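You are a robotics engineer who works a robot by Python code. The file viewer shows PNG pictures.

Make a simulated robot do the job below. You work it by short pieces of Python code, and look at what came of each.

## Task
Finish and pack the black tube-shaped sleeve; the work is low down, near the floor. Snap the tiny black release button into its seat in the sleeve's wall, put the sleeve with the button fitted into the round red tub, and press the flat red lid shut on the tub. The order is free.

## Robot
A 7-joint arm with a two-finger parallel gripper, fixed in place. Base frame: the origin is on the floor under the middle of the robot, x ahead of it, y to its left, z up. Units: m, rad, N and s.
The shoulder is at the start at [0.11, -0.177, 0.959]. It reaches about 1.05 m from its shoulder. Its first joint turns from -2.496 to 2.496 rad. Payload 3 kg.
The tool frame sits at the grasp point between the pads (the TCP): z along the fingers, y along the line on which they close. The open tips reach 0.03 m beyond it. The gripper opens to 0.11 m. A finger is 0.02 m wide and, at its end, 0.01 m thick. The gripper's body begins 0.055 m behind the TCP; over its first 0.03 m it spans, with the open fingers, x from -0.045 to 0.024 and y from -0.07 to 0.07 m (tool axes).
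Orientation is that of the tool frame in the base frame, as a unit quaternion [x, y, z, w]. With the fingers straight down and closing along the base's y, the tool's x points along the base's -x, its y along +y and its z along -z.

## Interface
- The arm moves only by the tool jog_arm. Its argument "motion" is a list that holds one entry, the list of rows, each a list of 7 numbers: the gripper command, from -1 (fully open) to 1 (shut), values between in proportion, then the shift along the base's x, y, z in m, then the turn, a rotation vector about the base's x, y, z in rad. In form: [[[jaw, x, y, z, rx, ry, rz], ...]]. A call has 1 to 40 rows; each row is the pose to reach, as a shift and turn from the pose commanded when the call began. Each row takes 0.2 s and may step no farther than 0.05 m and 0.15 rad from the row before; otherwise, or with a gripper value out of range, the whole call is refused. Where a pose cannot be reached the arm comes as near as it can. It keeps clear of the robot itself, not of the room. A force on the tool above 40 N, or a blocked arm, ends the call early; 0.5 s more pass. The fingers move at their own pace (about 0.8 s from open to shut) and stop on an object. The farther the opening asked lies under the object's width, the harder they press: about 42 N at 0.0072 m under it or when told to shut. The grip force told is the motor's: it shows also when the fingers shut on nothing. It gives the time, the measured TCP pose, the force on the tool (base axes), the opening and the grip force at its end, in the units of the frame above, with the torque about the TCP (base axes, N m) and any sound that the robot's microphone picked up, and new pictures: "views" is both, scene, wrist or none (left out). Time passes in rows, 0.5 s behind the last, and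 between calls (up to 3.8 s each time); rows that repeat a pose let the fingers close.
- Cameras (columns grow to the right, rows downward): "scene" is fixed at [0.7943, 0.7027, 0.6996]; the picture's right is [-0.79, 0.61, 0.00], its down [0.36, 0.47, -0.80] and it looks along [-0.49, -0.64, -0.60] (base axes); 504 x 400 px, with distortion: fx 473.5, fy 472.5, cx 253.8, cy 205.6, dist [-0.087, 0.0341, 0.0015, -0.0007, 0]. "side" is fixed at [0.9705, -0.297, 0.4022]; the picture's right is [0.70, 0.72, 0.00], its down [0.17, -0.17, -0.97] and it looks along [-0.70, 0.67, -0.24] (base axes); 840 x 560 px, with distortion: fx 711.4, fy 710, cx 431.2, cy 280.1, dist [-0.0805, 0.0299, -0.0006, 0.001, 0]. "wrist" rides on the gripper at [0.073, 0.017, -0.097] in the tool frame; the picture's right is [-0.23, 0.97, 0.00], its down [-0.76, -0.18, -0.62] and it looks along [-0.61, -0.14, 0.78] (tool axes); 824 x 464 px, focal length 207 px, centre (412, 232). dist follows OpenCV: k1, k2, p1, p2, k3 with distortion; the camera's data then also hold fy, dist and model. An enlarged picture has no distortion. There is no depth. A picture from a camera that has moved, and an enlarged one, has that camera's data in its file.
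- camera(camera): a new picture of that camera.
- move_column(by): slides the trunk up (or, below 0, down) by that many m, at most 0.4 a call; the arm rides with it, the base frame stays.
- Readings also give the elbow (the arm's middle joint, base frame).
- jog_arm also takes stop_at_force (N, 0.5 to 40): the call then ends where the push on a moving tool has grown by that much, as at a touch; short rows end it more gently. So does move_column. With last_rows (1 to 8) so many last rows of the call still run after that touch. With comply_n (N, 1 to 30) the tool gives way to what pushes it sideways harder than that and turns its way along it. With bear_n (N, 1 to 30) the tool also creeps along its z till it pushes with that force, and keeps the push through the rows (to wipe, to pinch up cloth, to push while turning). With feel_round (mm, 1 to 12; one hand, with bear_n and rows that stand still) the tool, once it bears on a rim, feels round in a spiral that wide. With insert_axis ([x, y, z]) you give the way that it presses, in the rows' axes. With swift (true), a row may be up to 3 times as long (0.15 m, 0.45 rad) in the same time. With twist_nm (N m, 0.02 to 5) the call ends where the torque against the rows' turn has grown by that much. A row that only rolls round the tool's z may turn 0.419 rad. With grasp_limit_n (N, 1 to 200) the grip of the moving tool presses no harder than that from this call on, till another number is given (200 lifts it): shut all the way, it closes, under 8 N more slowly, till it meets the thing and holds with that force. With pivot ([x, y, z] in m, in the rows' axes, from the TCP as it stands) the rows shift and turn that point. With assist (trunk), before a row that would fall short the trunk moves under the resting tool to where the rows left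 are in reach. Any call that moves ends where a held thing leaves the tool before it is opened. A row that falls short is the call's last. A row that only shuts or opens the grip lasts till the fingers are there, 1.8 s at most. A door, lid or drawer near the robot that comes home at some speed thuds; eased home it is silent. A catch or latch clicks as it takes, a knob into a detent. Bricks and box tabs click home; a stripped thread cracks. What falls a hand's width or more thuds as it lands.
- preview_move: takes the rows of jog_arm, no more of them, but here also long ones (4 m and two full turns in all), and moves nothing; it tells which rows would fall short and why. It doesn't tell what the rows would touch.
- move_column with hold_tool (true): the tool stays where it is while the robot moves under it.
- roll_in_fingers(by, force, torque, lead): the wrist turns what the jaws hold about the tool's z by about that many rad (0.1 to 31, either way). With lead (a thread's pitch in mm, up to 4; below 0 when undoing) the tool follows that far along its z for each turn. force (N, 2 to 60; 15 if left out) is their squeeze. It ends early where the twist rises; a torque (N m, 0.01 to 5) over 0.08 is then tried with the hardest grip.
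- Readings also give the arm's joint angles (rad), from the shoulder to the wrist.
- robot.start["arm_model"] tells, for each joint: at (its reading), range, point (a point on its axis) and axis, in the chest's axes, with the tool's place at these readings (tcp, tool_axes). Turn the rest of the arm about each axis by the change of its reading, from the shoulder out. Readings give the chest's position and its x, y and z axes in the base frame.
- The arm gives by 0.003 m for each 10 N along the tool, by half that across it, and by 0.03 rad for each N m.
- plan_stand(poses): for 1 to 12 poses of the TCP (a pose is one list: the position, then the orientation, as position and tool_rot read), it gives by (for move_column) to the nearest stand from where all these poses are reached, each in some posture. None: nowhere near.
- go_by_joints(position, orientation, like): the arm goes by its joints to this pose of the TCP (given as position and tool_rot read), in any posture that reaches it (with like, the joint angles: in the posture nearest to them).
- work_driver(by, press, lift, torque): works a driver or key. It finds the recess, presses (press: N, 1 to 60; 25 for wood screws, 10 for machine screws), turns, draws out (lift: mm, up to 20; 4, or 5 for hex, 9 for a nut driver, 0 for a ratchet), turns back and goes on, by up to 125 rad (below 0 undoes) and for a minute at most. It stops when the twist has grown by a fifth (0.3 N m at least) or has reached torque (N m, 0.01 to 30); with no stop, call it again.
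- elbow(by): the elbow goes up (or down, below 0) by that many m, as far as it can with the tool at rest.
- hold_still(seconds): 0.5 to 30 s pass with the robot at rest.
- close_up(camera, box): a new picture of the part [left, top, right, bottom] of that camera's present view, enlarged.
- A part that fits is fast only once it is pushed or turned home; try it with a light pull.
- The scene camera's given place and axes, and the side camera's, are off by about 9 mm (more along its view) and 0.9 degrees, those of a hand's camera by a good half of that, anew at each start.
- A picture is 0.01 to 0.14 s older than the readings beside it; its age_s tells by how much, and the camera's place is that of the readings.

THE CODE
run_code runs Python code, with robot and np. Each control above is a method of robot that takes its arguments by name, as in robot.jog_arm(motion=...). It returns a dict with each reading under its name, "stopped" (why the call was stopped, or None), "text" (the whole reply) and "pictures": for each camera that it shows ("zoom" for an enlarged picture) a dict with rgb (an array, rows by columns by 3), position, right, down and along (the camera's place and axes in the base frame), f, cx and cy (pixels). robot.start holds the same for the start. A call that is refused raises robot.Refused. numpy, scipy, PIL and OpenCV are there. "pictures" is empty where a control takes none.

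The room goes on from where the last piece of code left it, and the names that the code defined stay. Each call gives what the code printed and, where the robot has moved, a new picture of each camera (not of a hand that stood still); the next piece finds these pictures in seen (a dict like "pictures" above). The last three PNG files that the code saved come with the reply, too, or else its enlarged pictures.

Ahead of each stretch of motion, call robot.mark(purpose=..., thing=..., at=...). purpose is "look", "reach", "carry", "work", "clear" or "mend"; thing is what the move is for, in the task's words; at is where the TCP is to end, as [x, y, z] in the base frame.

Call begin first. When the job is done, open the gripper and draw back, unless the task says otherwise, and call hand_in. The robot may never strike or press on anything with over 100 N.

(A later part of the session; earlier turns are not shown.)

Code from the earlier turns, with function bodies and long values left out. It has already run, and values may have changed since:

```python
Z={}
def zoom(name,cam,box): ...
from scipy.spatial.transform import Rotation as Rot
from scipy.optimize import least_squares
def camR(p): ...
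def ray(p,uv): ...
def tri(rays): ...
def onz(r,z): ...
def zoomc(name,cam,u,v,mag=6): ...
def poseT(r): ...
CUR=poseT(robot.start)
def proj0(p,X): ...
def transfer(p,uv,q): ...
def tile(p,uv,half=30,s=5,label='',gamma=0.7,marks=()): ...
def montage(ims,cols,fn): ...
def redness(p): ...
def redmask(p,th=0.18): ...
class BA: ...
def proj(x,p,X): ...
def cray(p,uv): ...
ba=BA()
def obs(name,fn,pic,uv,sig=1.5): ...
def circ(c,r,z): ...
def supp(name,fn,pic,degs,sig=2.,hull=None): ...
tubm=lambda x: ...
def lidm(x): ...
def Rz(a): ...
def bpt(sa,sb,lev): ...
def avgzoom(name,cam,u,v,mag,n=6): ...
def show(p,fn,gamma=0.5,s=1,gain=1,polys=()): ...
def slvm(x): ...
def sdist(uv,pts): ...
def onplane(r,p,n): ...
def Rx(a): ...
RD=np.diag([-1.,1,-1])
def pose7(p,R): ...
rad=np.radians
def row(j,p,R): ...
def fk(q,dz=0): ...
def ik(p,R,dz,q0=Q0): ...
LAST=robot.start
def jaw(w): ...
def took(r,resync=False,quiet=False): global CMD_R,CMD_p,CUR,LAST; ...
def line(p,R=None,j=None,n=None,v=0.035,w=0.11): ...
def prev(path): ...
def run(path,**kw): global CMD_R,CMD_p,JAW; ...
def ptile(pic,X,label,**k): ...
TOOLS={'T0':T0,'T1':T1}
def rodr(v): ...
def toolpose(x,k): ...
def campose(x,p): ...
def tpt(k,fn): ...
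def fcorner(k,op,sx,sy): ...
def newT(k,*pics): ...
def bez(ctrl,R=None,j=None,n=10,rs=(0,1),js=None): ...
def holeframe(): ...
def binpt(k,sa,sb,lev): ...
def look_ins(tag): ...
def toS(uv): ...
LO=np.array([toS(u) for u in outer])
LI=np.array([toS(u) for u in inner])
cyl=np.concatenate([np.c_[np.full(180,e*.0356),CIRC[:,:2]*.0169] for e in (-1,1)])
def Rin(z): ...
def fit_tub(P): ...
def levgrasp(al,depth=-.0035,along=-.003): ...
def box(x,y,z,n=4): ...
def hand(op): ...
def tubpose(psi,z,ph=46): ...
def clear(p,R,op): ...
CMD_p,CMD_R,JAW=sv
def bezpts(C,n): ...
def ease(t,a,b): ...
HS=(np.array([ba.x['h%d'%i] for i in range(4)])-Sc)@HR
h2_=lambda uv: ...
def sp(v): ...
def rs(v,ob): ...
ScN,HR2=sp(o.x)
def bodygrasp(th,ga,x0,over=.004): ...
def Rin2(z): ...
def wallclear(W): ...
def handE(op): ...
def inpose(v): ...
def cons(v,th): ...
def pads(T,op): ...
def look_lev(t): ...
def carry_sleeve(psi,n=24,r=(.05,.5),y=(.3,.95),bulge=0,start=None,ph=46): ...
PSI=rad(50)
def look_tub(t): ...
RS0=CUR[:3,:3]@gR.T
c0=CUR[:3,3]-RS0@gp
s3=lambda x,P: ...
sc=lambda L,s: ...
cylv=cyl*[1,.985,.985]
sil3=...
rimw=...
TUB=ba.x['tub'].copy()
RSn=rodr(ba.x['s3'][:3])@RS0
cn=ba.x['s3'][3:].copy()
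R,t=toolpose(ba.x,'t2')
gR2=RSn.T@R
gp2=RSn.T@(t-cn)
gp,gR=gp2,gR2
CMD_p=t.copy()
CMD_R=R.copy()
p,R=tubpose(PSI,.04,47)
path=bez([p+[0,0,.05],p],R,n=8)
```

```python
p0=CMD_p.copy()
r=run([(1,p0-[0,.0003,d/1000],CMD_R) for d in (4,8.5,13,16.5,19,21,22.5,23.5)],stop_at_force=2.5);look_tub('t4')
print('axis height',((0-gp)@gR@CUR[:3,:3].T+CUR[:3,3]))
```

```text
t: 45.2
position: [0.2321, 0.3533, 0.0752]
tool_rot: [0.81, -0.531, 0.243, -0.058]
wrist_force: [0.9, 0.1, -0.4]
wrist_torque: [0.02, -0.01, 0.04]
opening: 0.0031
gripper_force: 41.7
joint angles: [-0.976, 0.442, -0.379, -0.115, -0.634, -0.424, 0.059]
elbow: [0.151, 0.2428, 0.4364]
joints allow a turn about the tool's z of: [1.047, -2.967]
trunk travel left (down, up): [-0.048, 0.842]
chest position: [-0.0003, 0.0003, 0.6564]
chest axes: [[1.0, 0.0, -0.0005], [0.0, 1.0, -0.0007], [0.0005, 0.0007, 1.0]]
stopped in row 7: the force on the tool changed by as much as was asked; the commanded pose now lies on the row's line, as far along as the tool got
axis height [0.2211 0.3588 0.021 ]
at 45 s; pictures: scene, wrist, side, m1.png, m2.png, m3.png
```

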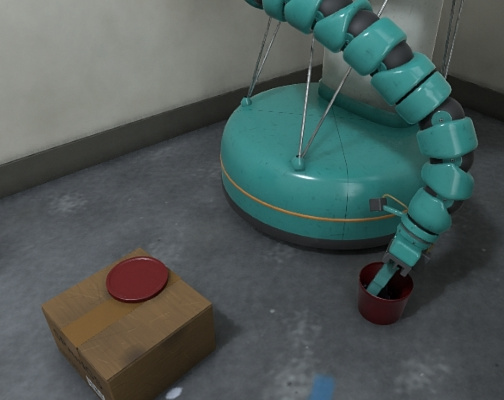

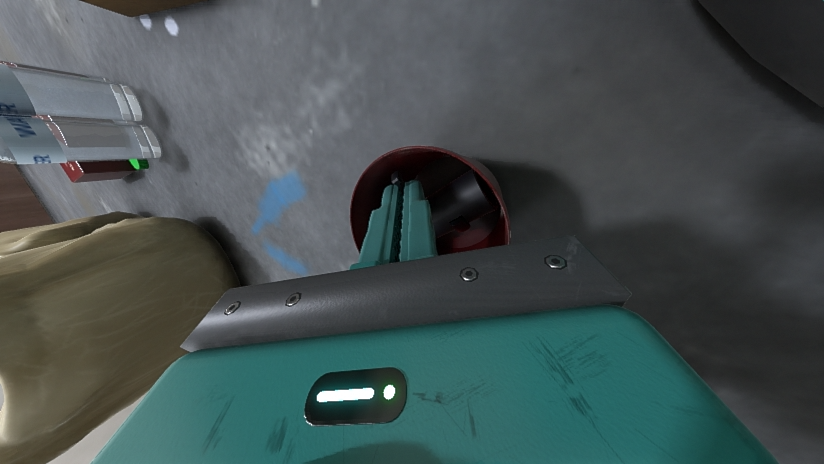

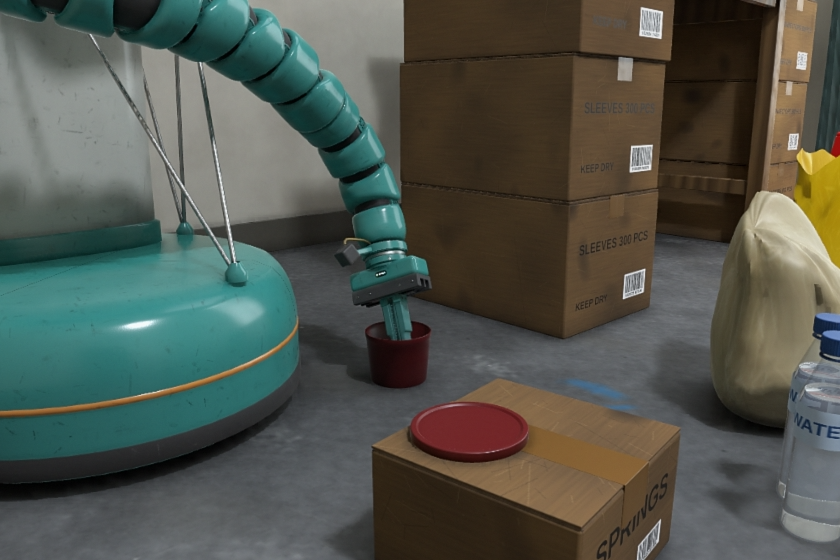

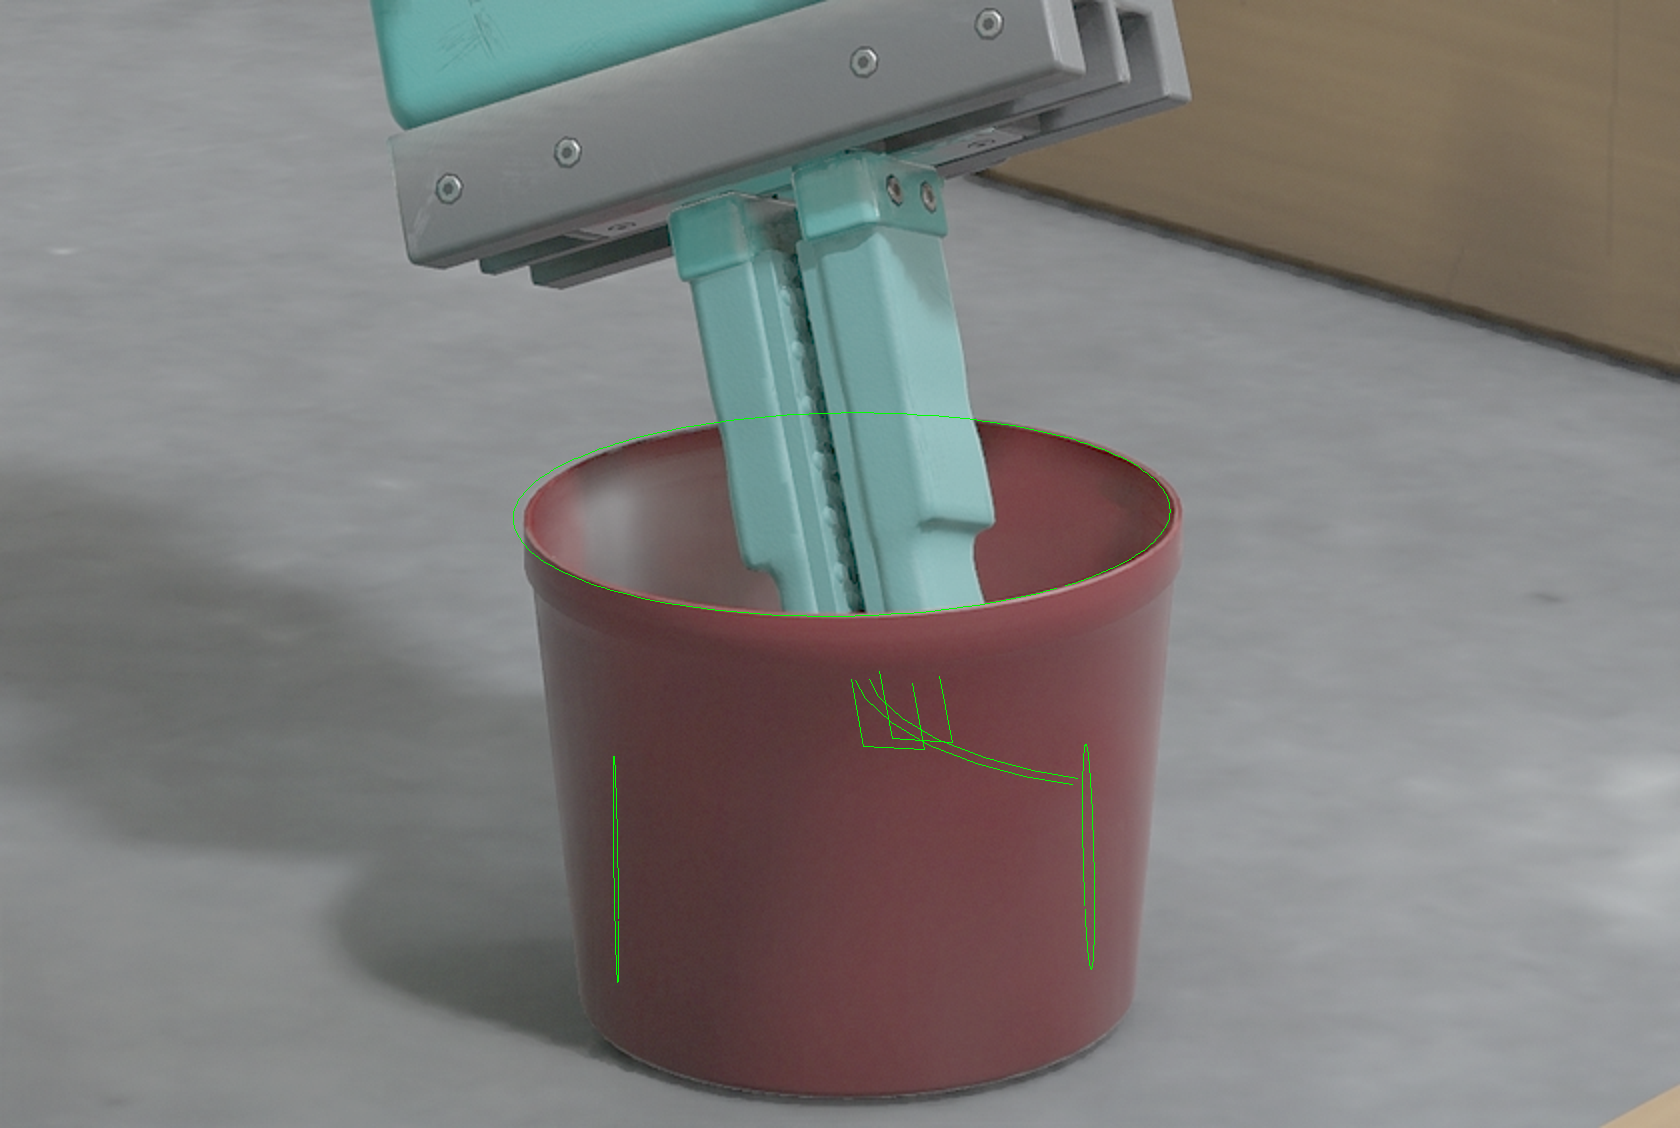

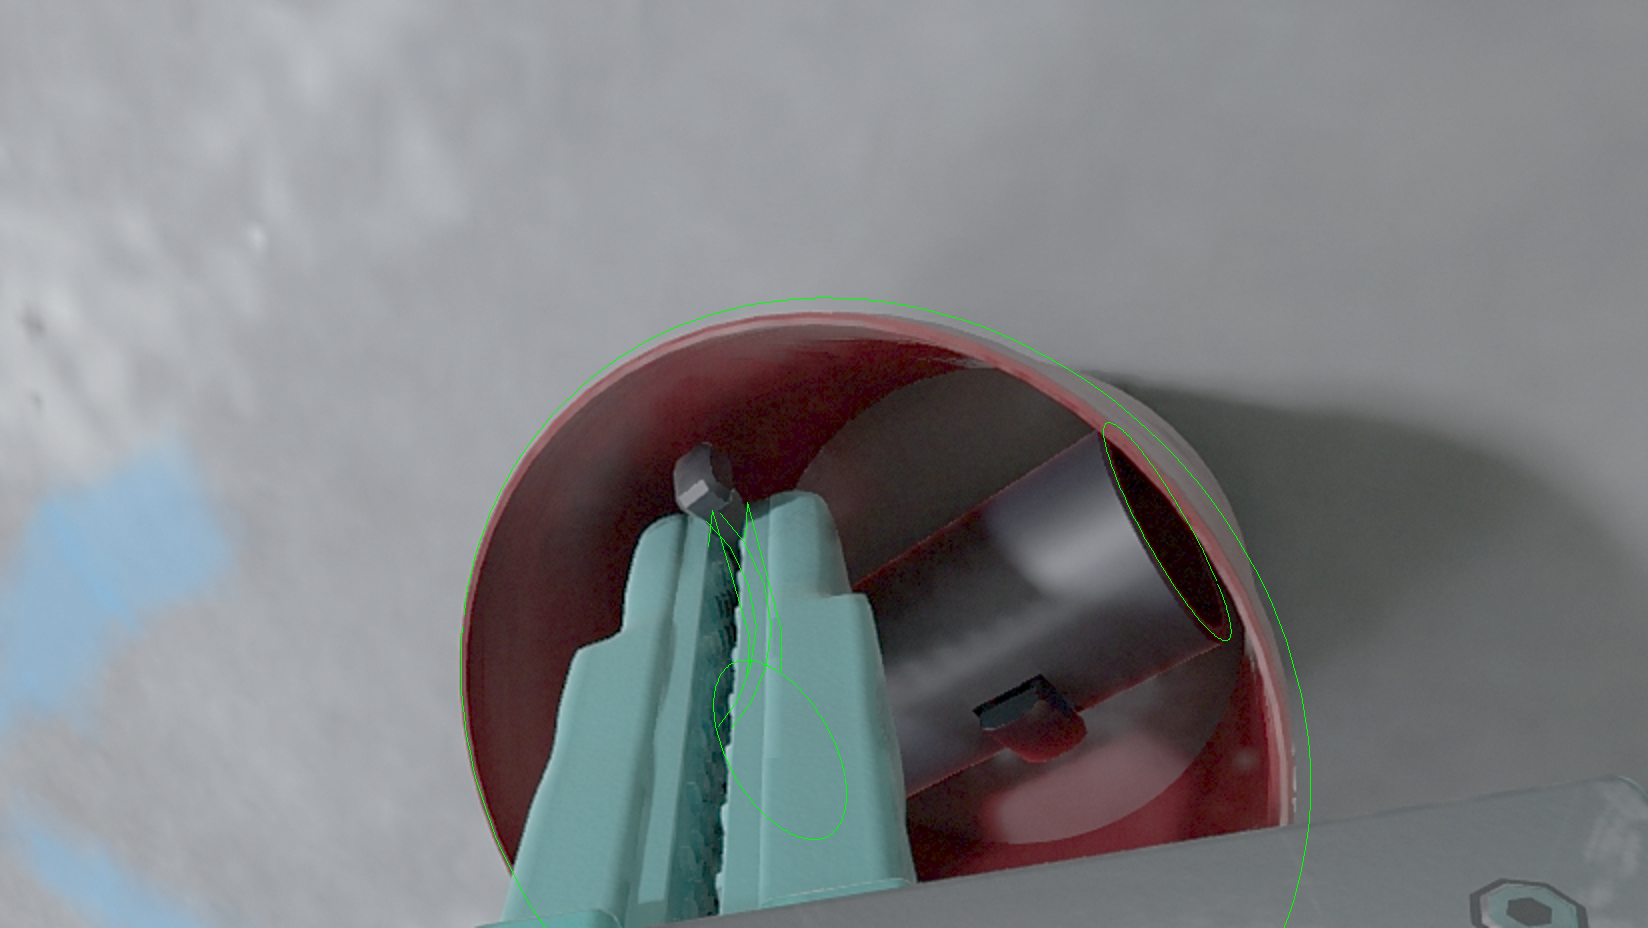

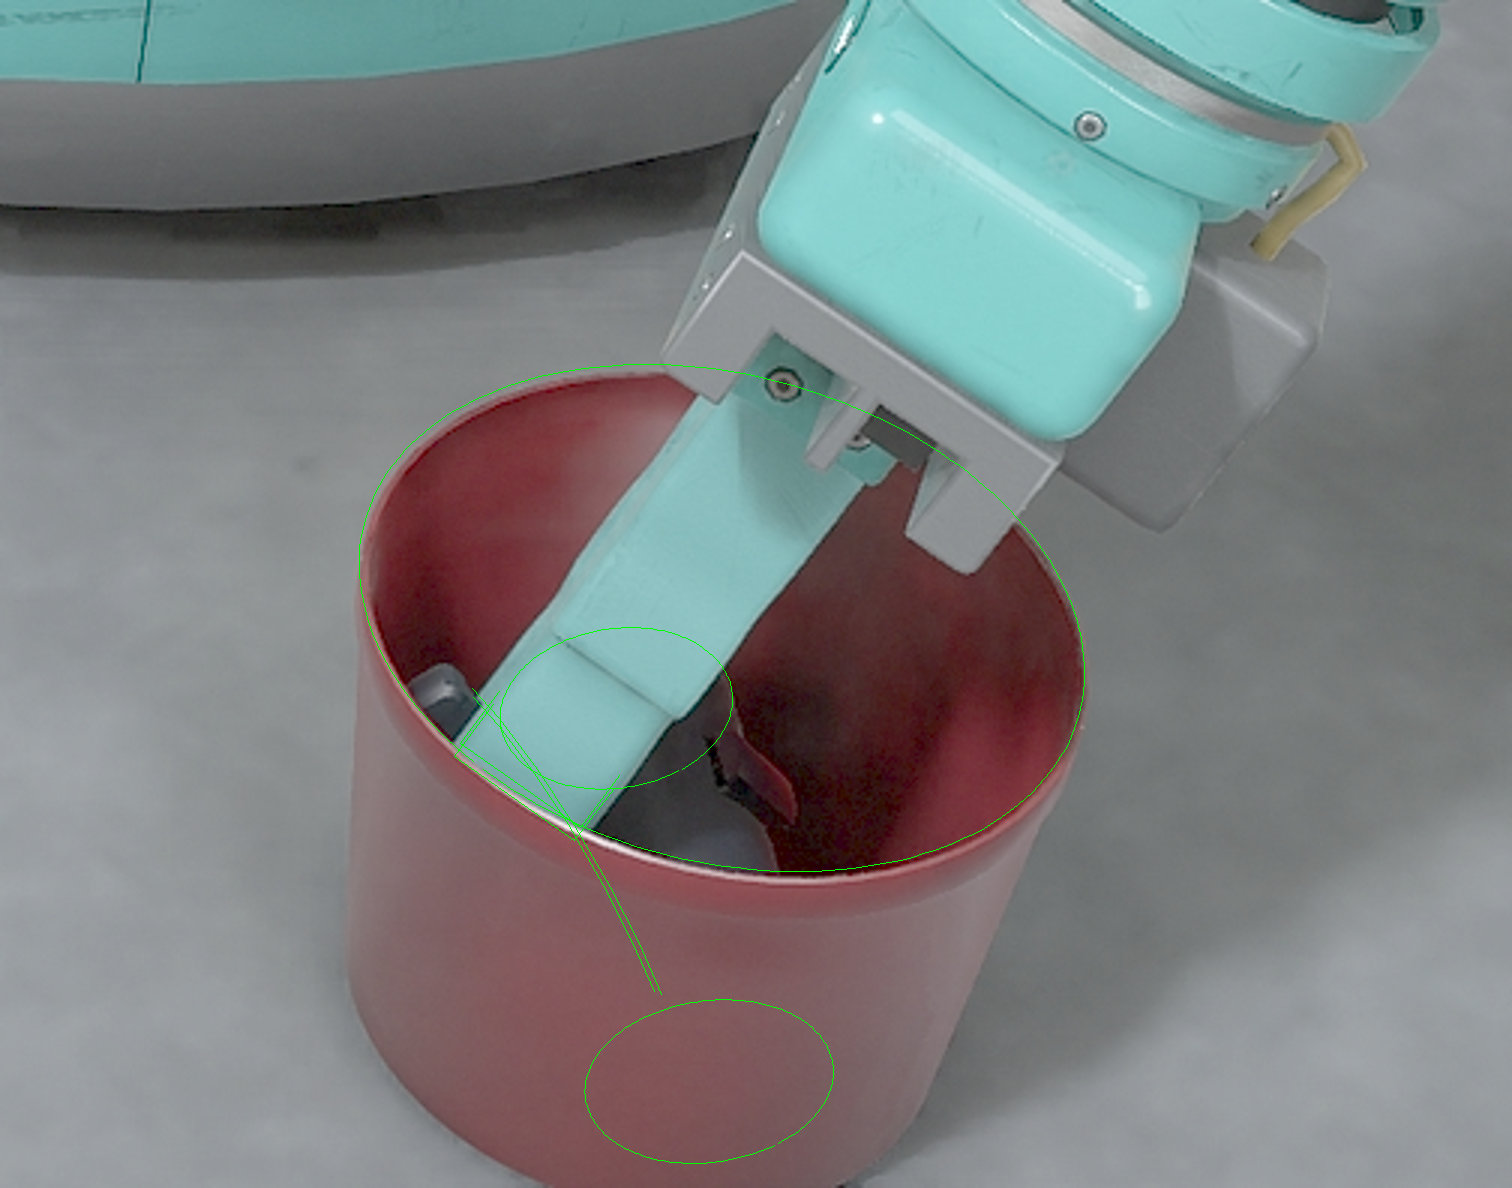

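```python
LID=ba.x['lid'].copy();ZB=ba.x['zbox'][0]
print(np.degrees(np.arctan2(CMD_R[1,0],CMD_R[0,0]))+180,-CMD_R[:,2])
def to_lid(ya,n=24):
    RL=Rz(rad(ya))@RD;hv=np.array([LID[0],LID[1],.172])
    sv=JAW
    pth=bez([CMD_p-CMD_R[:,2]*.1,[.20,.39,.22],[.47,.36,.2],[.59,.17,.2],hv+[0,0,.03],hv],RL,-1,n=n,rs=(.2,.8),js=.42)
    return [(jaw(.0125) if j>0 else j,p,R) for j,p,R in pth],RL
for ya in (60,75,90,110):
    path,RL=to_lid(ya);print(ya,prev(path+[(0,np.array([LID[0],LID[1],.151]),RL)])[:250])
path,RL=to_lid(90)
for j,p,R in path:
    W=np.concatenate(list(hand(.055*(1-j)).values()))@R.T+p; inn=W-[TUB[0],TUB[1],0]
    print(round(j,2),p,W[:,2].min().round(3),wallclear(inn).min().round(4))
```

```text
109.7204554704887 [-0.455   0.164   0.8752]
60 every row is in reach
75 every row is in reach
90 every row is in reach
110 would fall short: row 14, 15 (row 14: joint 2, 3 at its end (1 is at the shoulder); short by 0.036 m and 0.035 rad; another posture of the arm reaches the last pose; with assist the robot looks for a place from which the rows are in reach)
0.77 [0.2308 0.3538 0.0777] 0.042 0.0038
0.77 [0.2273 0.3552 0.0849] 0.05 0.0082
0.77 [0.2223 0.3575 0.0967] 0.061 0.0152
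0.77 [0.2177 0.3608 0.1131] 0.078 0.0256
0.77 [0.2178 0.3645 0.134 ] 0.099 0.0388
0.77 [0.2295 0.3662 0.1552] 0.12 0.0542
0.77 [0.2519 0.3637 0.1708] 0.136 0.0623
0.77 [0.2793 0.3574 0.1811] 0.146 0.0691
0.77 [0.3091 0.3481 0.1882] 0.153 0.0763
0.77 [0.3399 0.3362 0.193 ] 0.158 0.0814
-1 [0.3711 0.3222 0.1962] 0.151 0.0738
-1 [0.4019 0.3061 0.1983] 0.155 0.0777
-1 [0.4319 0.2883 0.1995] 0.158 0.081
-1 [0.4604 0.2691 0.2   ] 0.161 0.0836
-1 [0.487  0.2489 0.1999] 0.163 0.0857
-1 [0.5113 0.2281 0.1994] 0.164 0.0873
-1 [0.5327 0.2072 0.1985] 0.165 0.0882
-1 [0.5511 0.1866 0.1971] 0.166 0.0885
-1 [0.566  0.1671 0.1952] 0.165 0.0879
-1 [0.5774 0.1494 0.1924] 0.162 0.0854
-1 [0.585  0.1343 0.1884] 0.158 0.0814
-1 [0.5887 0.1237 0.182 ] 0.152 0.075
-1 [0.5894 0.1202 0.1748] 0.145 0.0678
-1 [0.5894 0.12   0.172 ] 0.142 0.065
at 45 s; pictures: scene, wrist, side
```

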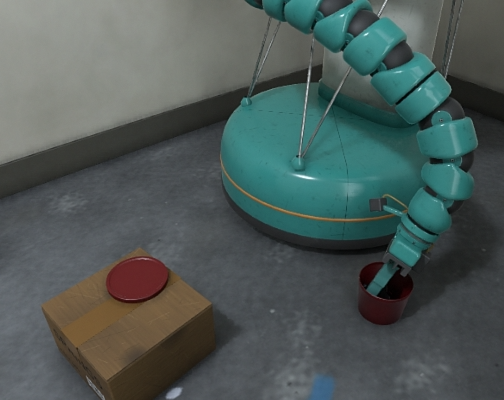

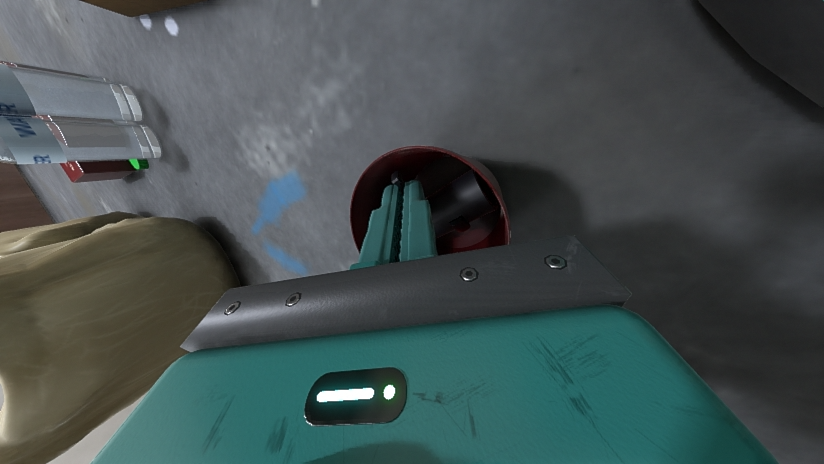

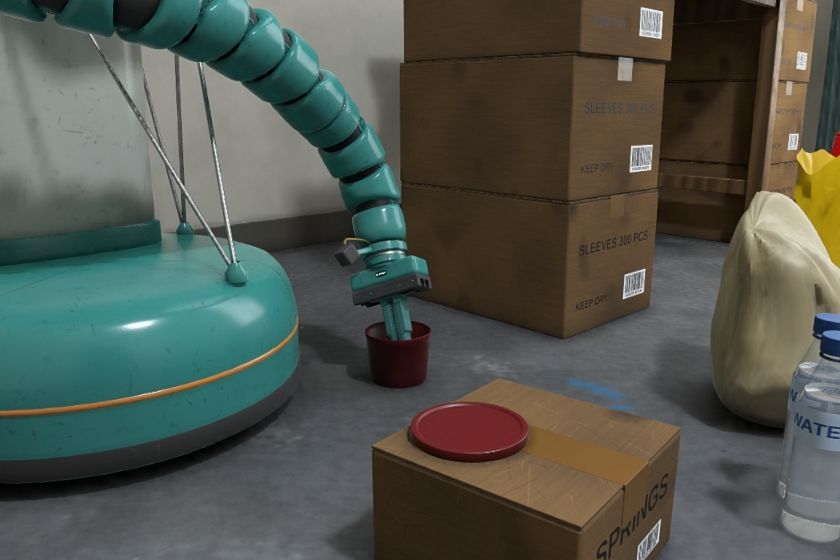

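```python
out=CMD_p+np.array([-.014,.009,.058])
robot.mark(purpose='clear',thing='black tube-shaped sleeve',at=list(out))
r=run([(jaw(.013),CMD_p.copy(),CMD_R)])
if r['opening']>.01:
    r=run(bez([CMD_p-CMD_R[:,2]*.035,out],n=6))
zoomc('t5_side','side',397,345,mag=5);zoomc('t5_wrist','wrist',450,195,mag=3.4);zoomc('t5_scene','scene',386,288,mag=5)
TOOLS['t5']=CUR.copy();Z['t5_wrist']['tk']='t5';pl=[circ(TUB,TUB[2],TUB[3])]
show(Z['t5_side'],'m1.png',.5,s=1,polys=pl);show(Z['t5_wrist'],'m2.png',.45,s=1.6,polys=pl);show(Z['t5_scene'],'m3.png',.45,s=2,polys=pl)
```

```text
t: 46.0
position: [0.2323, 0.3518, 0.0753]
tool_rot: [0.81, -0.531, 0.243, -0.058]
wrist_force: [0.6, 0.1, -0.2]
mean force: [-0.21, 0.28, 0.02]
wrist_torque: [0.0, -0.01, 0.04]
opening: 0.0129
gripper_force: 0.1
joint angles: [-0.976, 0.442, -0.38, -0.117, -0.634, -0.424, 0.061]
elbow: [0.1503, 0.2393, 0.4375]
joints allow a turn about the tool's z of: [1.047, -2.967]
trunk travel left (down, up): [-0.048, 0.842]
chest position: [-0.0003, 0.0003, 0.6564]
chest axes: [[1.0, 0.0, -0.0005], [0.0, 1.0, -0.0006], [0.0005, 0.0006, 1.0]]
t: 47.6
position: [0.2175, 0.3606, 0.1334]
tool_rot: [0.809, -0.532, 0.243, -0.057]
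wrist_force: [0.3, -0.3, 0.1]
wrist_torque: [-0.03, -0.03, 0.0]
opening: 0.0129
gripper_force: 0.0
joint angles: [-0.892, 0.494, -0.476, -0.133, -0.487, -0.445, 0.073]
elbow: [0.1431, 0.2401, 0.4882]
joints allow a turn about the tool's z of: [2.269, -2.967]
trunk travel left (down, up): [-0.048, 0.842]
chest position: [-0.0003, 0.0003, 0.6564]
chest axes: [[1.0, 0.0, -0.0005], [0.0, 1.0, -0.0007], [0.0005, 0.0007, 1.0]]
at 48 s; pictures: scene, wrist, side, m1.png, m2.png, m3.png
```

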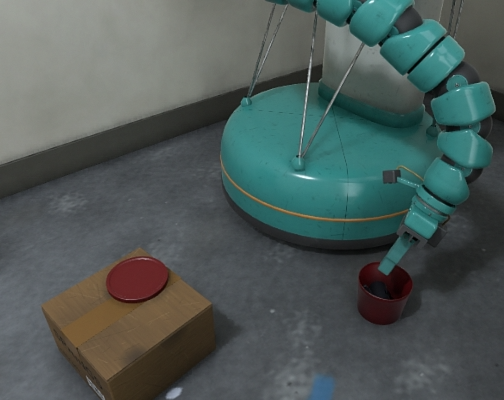

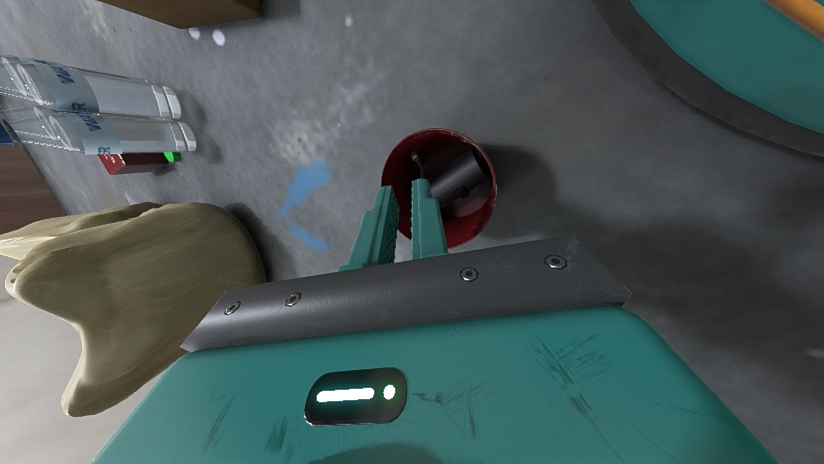

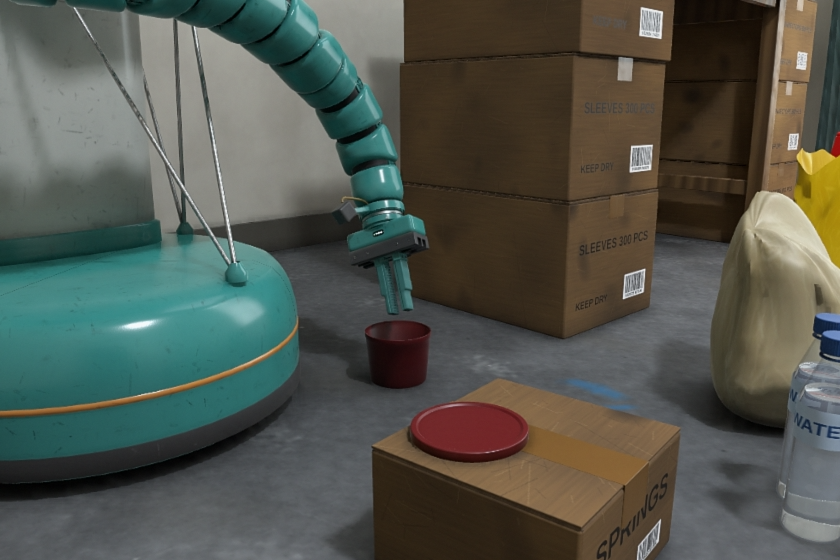

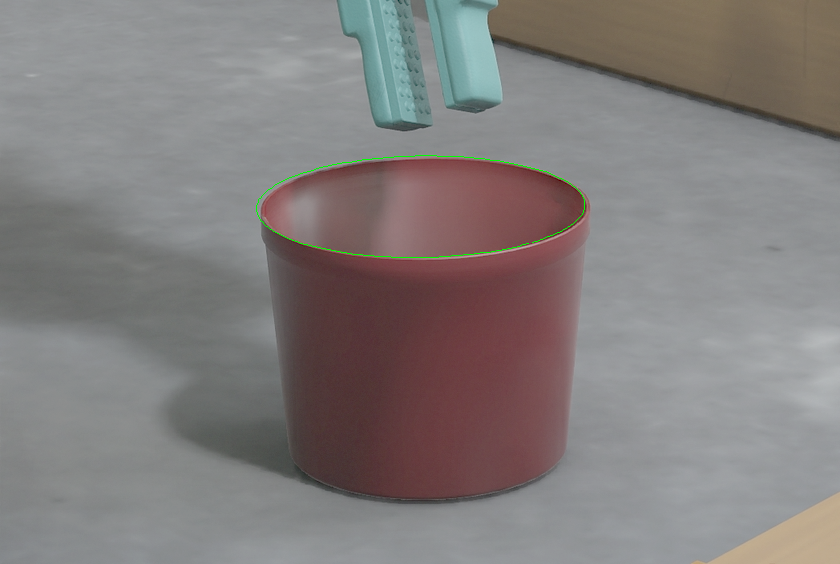

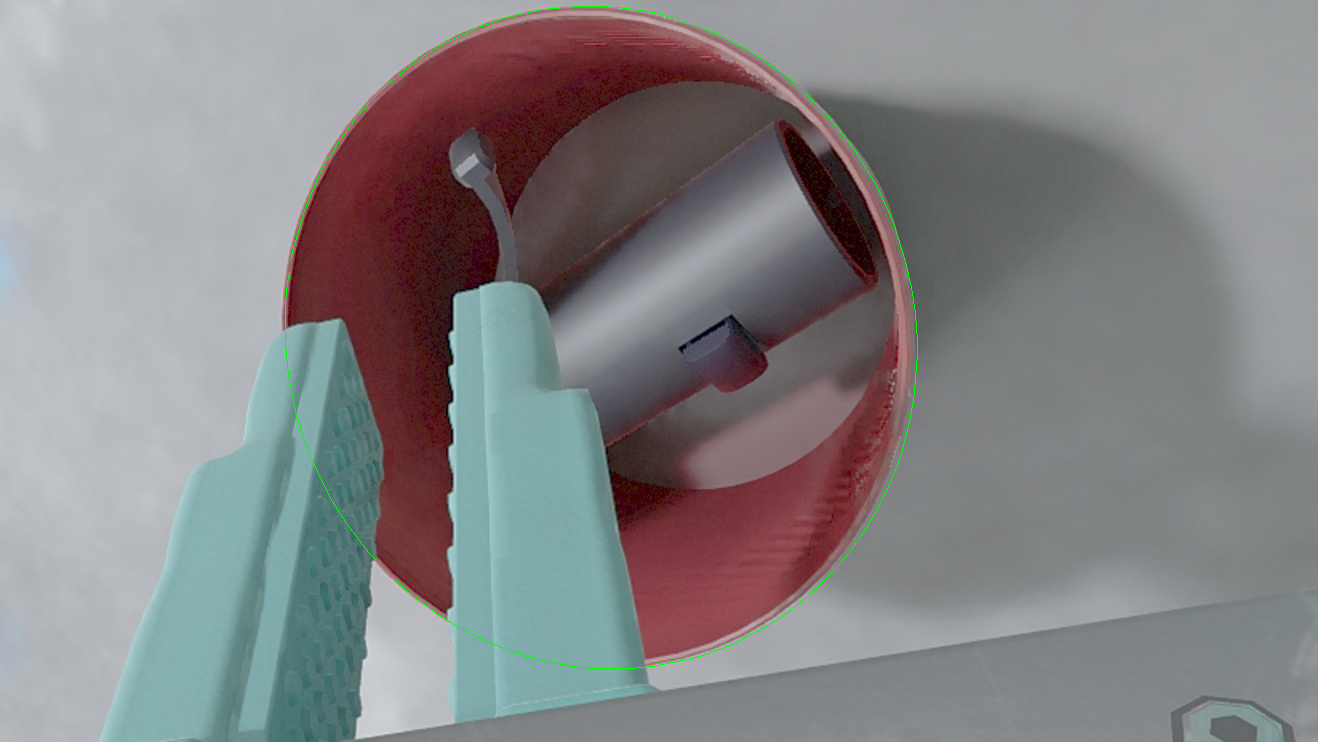

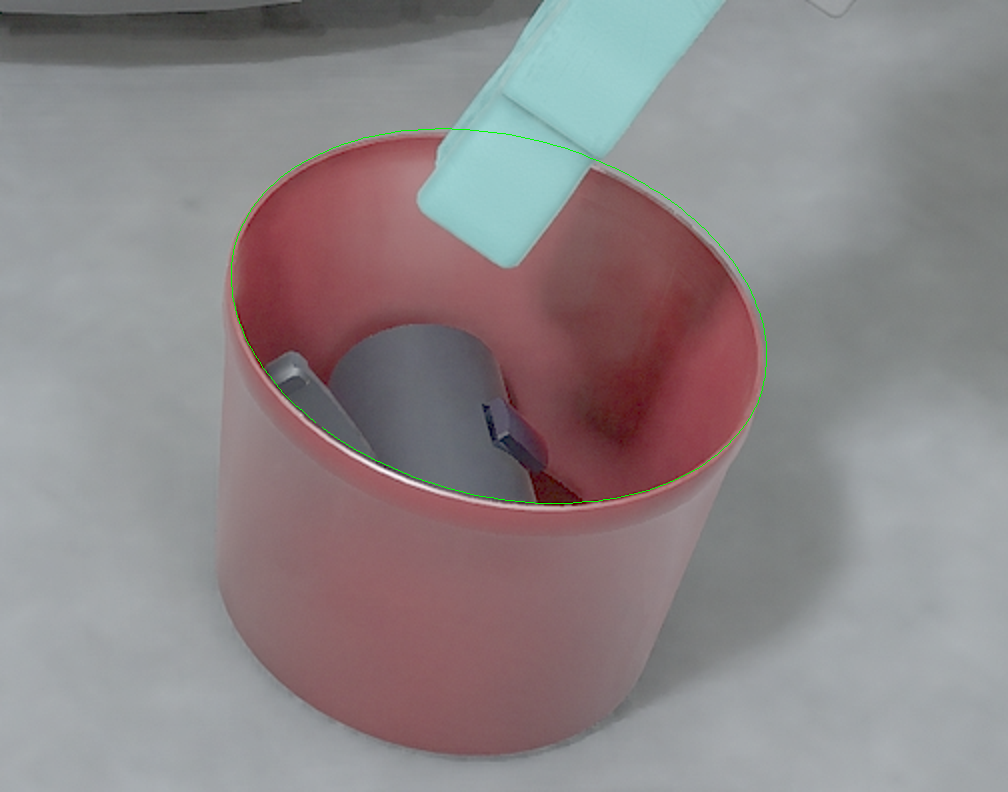

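```python
print('knob',tri([cray(Z['t5_wrist'],sc((468,165),1.6)),cray(Z['t5_scene'],sc((293,355),2))]))
def fit_tub_xy(ns,nc):
    items=[]
    for n,degs in ((ns,np.r_[180:361:15,60:121:15]),(nc,np.r_[190:262:12,310:375:12,60:136:15])):
        D=np.array([np.cos(rad(degs)),np.sin(rad(degs))]);items.append((Z[n],D,(redmask(Z[n])@D).max(0)+.3))
    def f(v):
        x=dict(ba.x);x['tub']=np.r_[v,ba.x['tub'][2:]];return np.concatenate([(proj(x,p,tubm(x))@D).max(0)-h for p,D,h in items])
    o=least_squares(f,TUB[:2],x_scale=.001,loss='soft_l1');print(o.fun.round(1));return o.x
TC=fit_tub_xy('t5_side','t5_scene');print(TC,TUB)
hv=np.array([LID[0],LID[1],.17]);LG=np.array([LID[0],LID[1],.1515]);TH=np.array([TC[0],TC[1],.122])
for ya in (60,75,90):
  for bl in (0,.04):
    RL=Rz(rad(ya))@RD
    path=bez([[.25,.39+bl,.19],[.50+bl,.35+bl,.2],[.59+bl,.19,.205],hv+[0,0,.03],hv],RL,-1,n=20,rs=(0,.75))
    t,P=bezpts([LG,LG+[0,0,.06],[.57+bl,.27+bl,.2],[.35,.40+bl,.17],TH+[0,0,.035],TH],20)
    print(ya,bl,prev(path+[(0,LG,RL)])[:150],'|',prev(path[1::2]+[(0,LG,RL)]+[(0,p,RL) for p in P]+[(0,TH-[0,0,.03],RL)])[:200])
```

```text
knob (array([0.2486, 0.3354, 0.0641]), [np.float64(0.5), np.float64(0.5)])
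[-0.1 -0.3 -0.2 -0.3 -0.1  0.4 -0.2  0.1  0.5  0.5 -0.1 -0.2 -0.1 -0.3 -0.3 -0.   0.1  0.7  0.  -0.3 -0.3 -0.3 -0.4 -0.7  0.9  0.2 -0.3 -0.6 -0.5 -0.9 -0.
 -0.2 -0.3 -0.6 -0.4  0.1]
[0.2224 0.358 ] [0.2207 0.3578 0.0488 0.0769 0.0411]
60 0 every row is in reach | every row is in reach
60 0.04 every row is in reach | every row is in reach
75 0 every row is in reach | every row is in reach
75 0.04 every row is in reach | every row is in reach
90 0 every row is in reach | every row is in reach
90 0.04 every row is in reach | every row is in reach
at 48 s; pictures: scene, wrist, side
```

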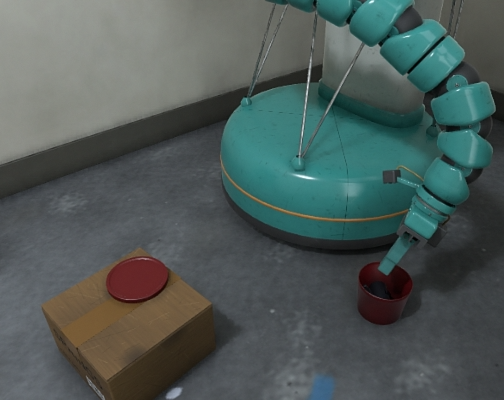

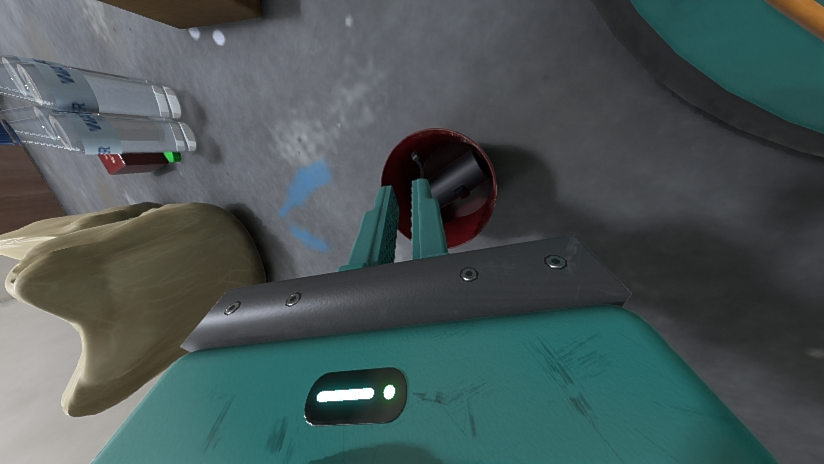

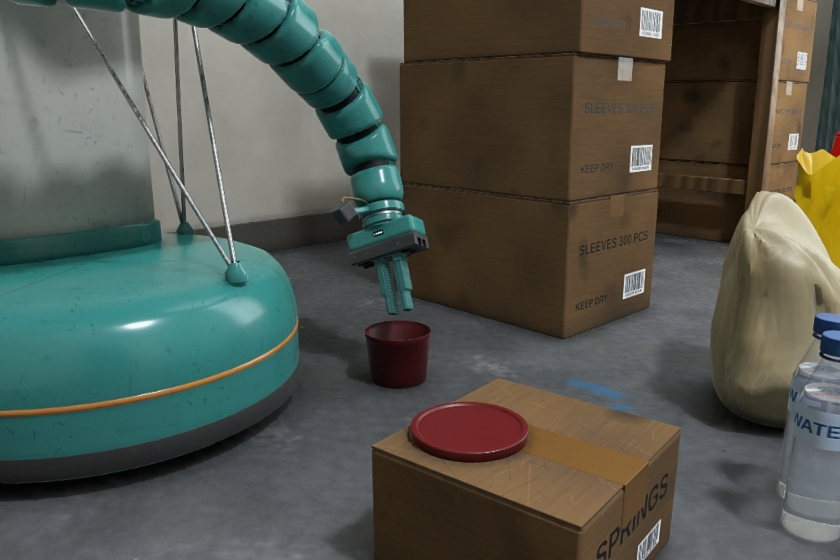

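```python
RL=Rz(rad(80))@RD;bl=.02
path=bez([[.25,.39+bl,.19],[.50+bl,.35+bl,.2],[.59+bl,.19,.205],hv+[0,0,.03],hv],RL,-1,n=20,rs=(0,.75),js=.3);t=prev(path+[(0,LG,RL)]);print(t)
def look_lid(t):
    zoomc(t+'_side','side',470,422,mag=4.6);zoomc(t+'_wrist','wrist',410,185,mag=2.8);zoomc(t+'_scene','scene',137,272,mag=4.5)
    TOOLS[t]=CUR.copy();Z[t+'_wrist']['tk']=t
    pl=[circ(LID,LID[2]-.0003,ZB+LID[3]-.0004),circ(LID,LID[2],ZB)]+pads(CUR,LAST['opening'])
    show(Z[t+'_side'],'m1.png',.6,s=2,polys=pl);show(Z[t+'_wrist'],'m2.png',.6,s=2,polys=pl);show(Z[t+'_scene'],'m3.png',.6,s=2,polys=pl)
if 'every' in t:
    robot.mark(purpose='reach',thing='flat red lid',at=list(LG))
    r=run(path);look_lid('d1');print(hv)
```

```text
every row is in reach
t: 52.1
position: [0.5886, 0.119, 0.1719]
tool_rot: [-0.644, 0.765, 0.002, 0.0]
wrist_force: [-0.6, 0.6, -0.1]
wrist_torque: [0.02, 0.0, 0.01]
opening: 0.1096
gripper_force: 0.1
joint angles: [0.192, 0.614, -0.586, -0.208, 0.332, -0.291, -0.646]
elbow: [0.4795, 0.0165, 0.5609]
joints allow a turn about the tool's z of: [3.84, -2.443]
trunk travel left (down, up): [-0.048, 0.842]
chest position: [0.001, -0.0003, 0.656]
chest axes: [[1.0, 0.0, -0.002], [0.0, 1.0, 0.0005], [0.002, -0.0005, 1.0]]
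[0.5894 0.12   0.17  ]
at 52 s; pictures: scene, wrist, side, m1.png, m2.png, m3.png
```

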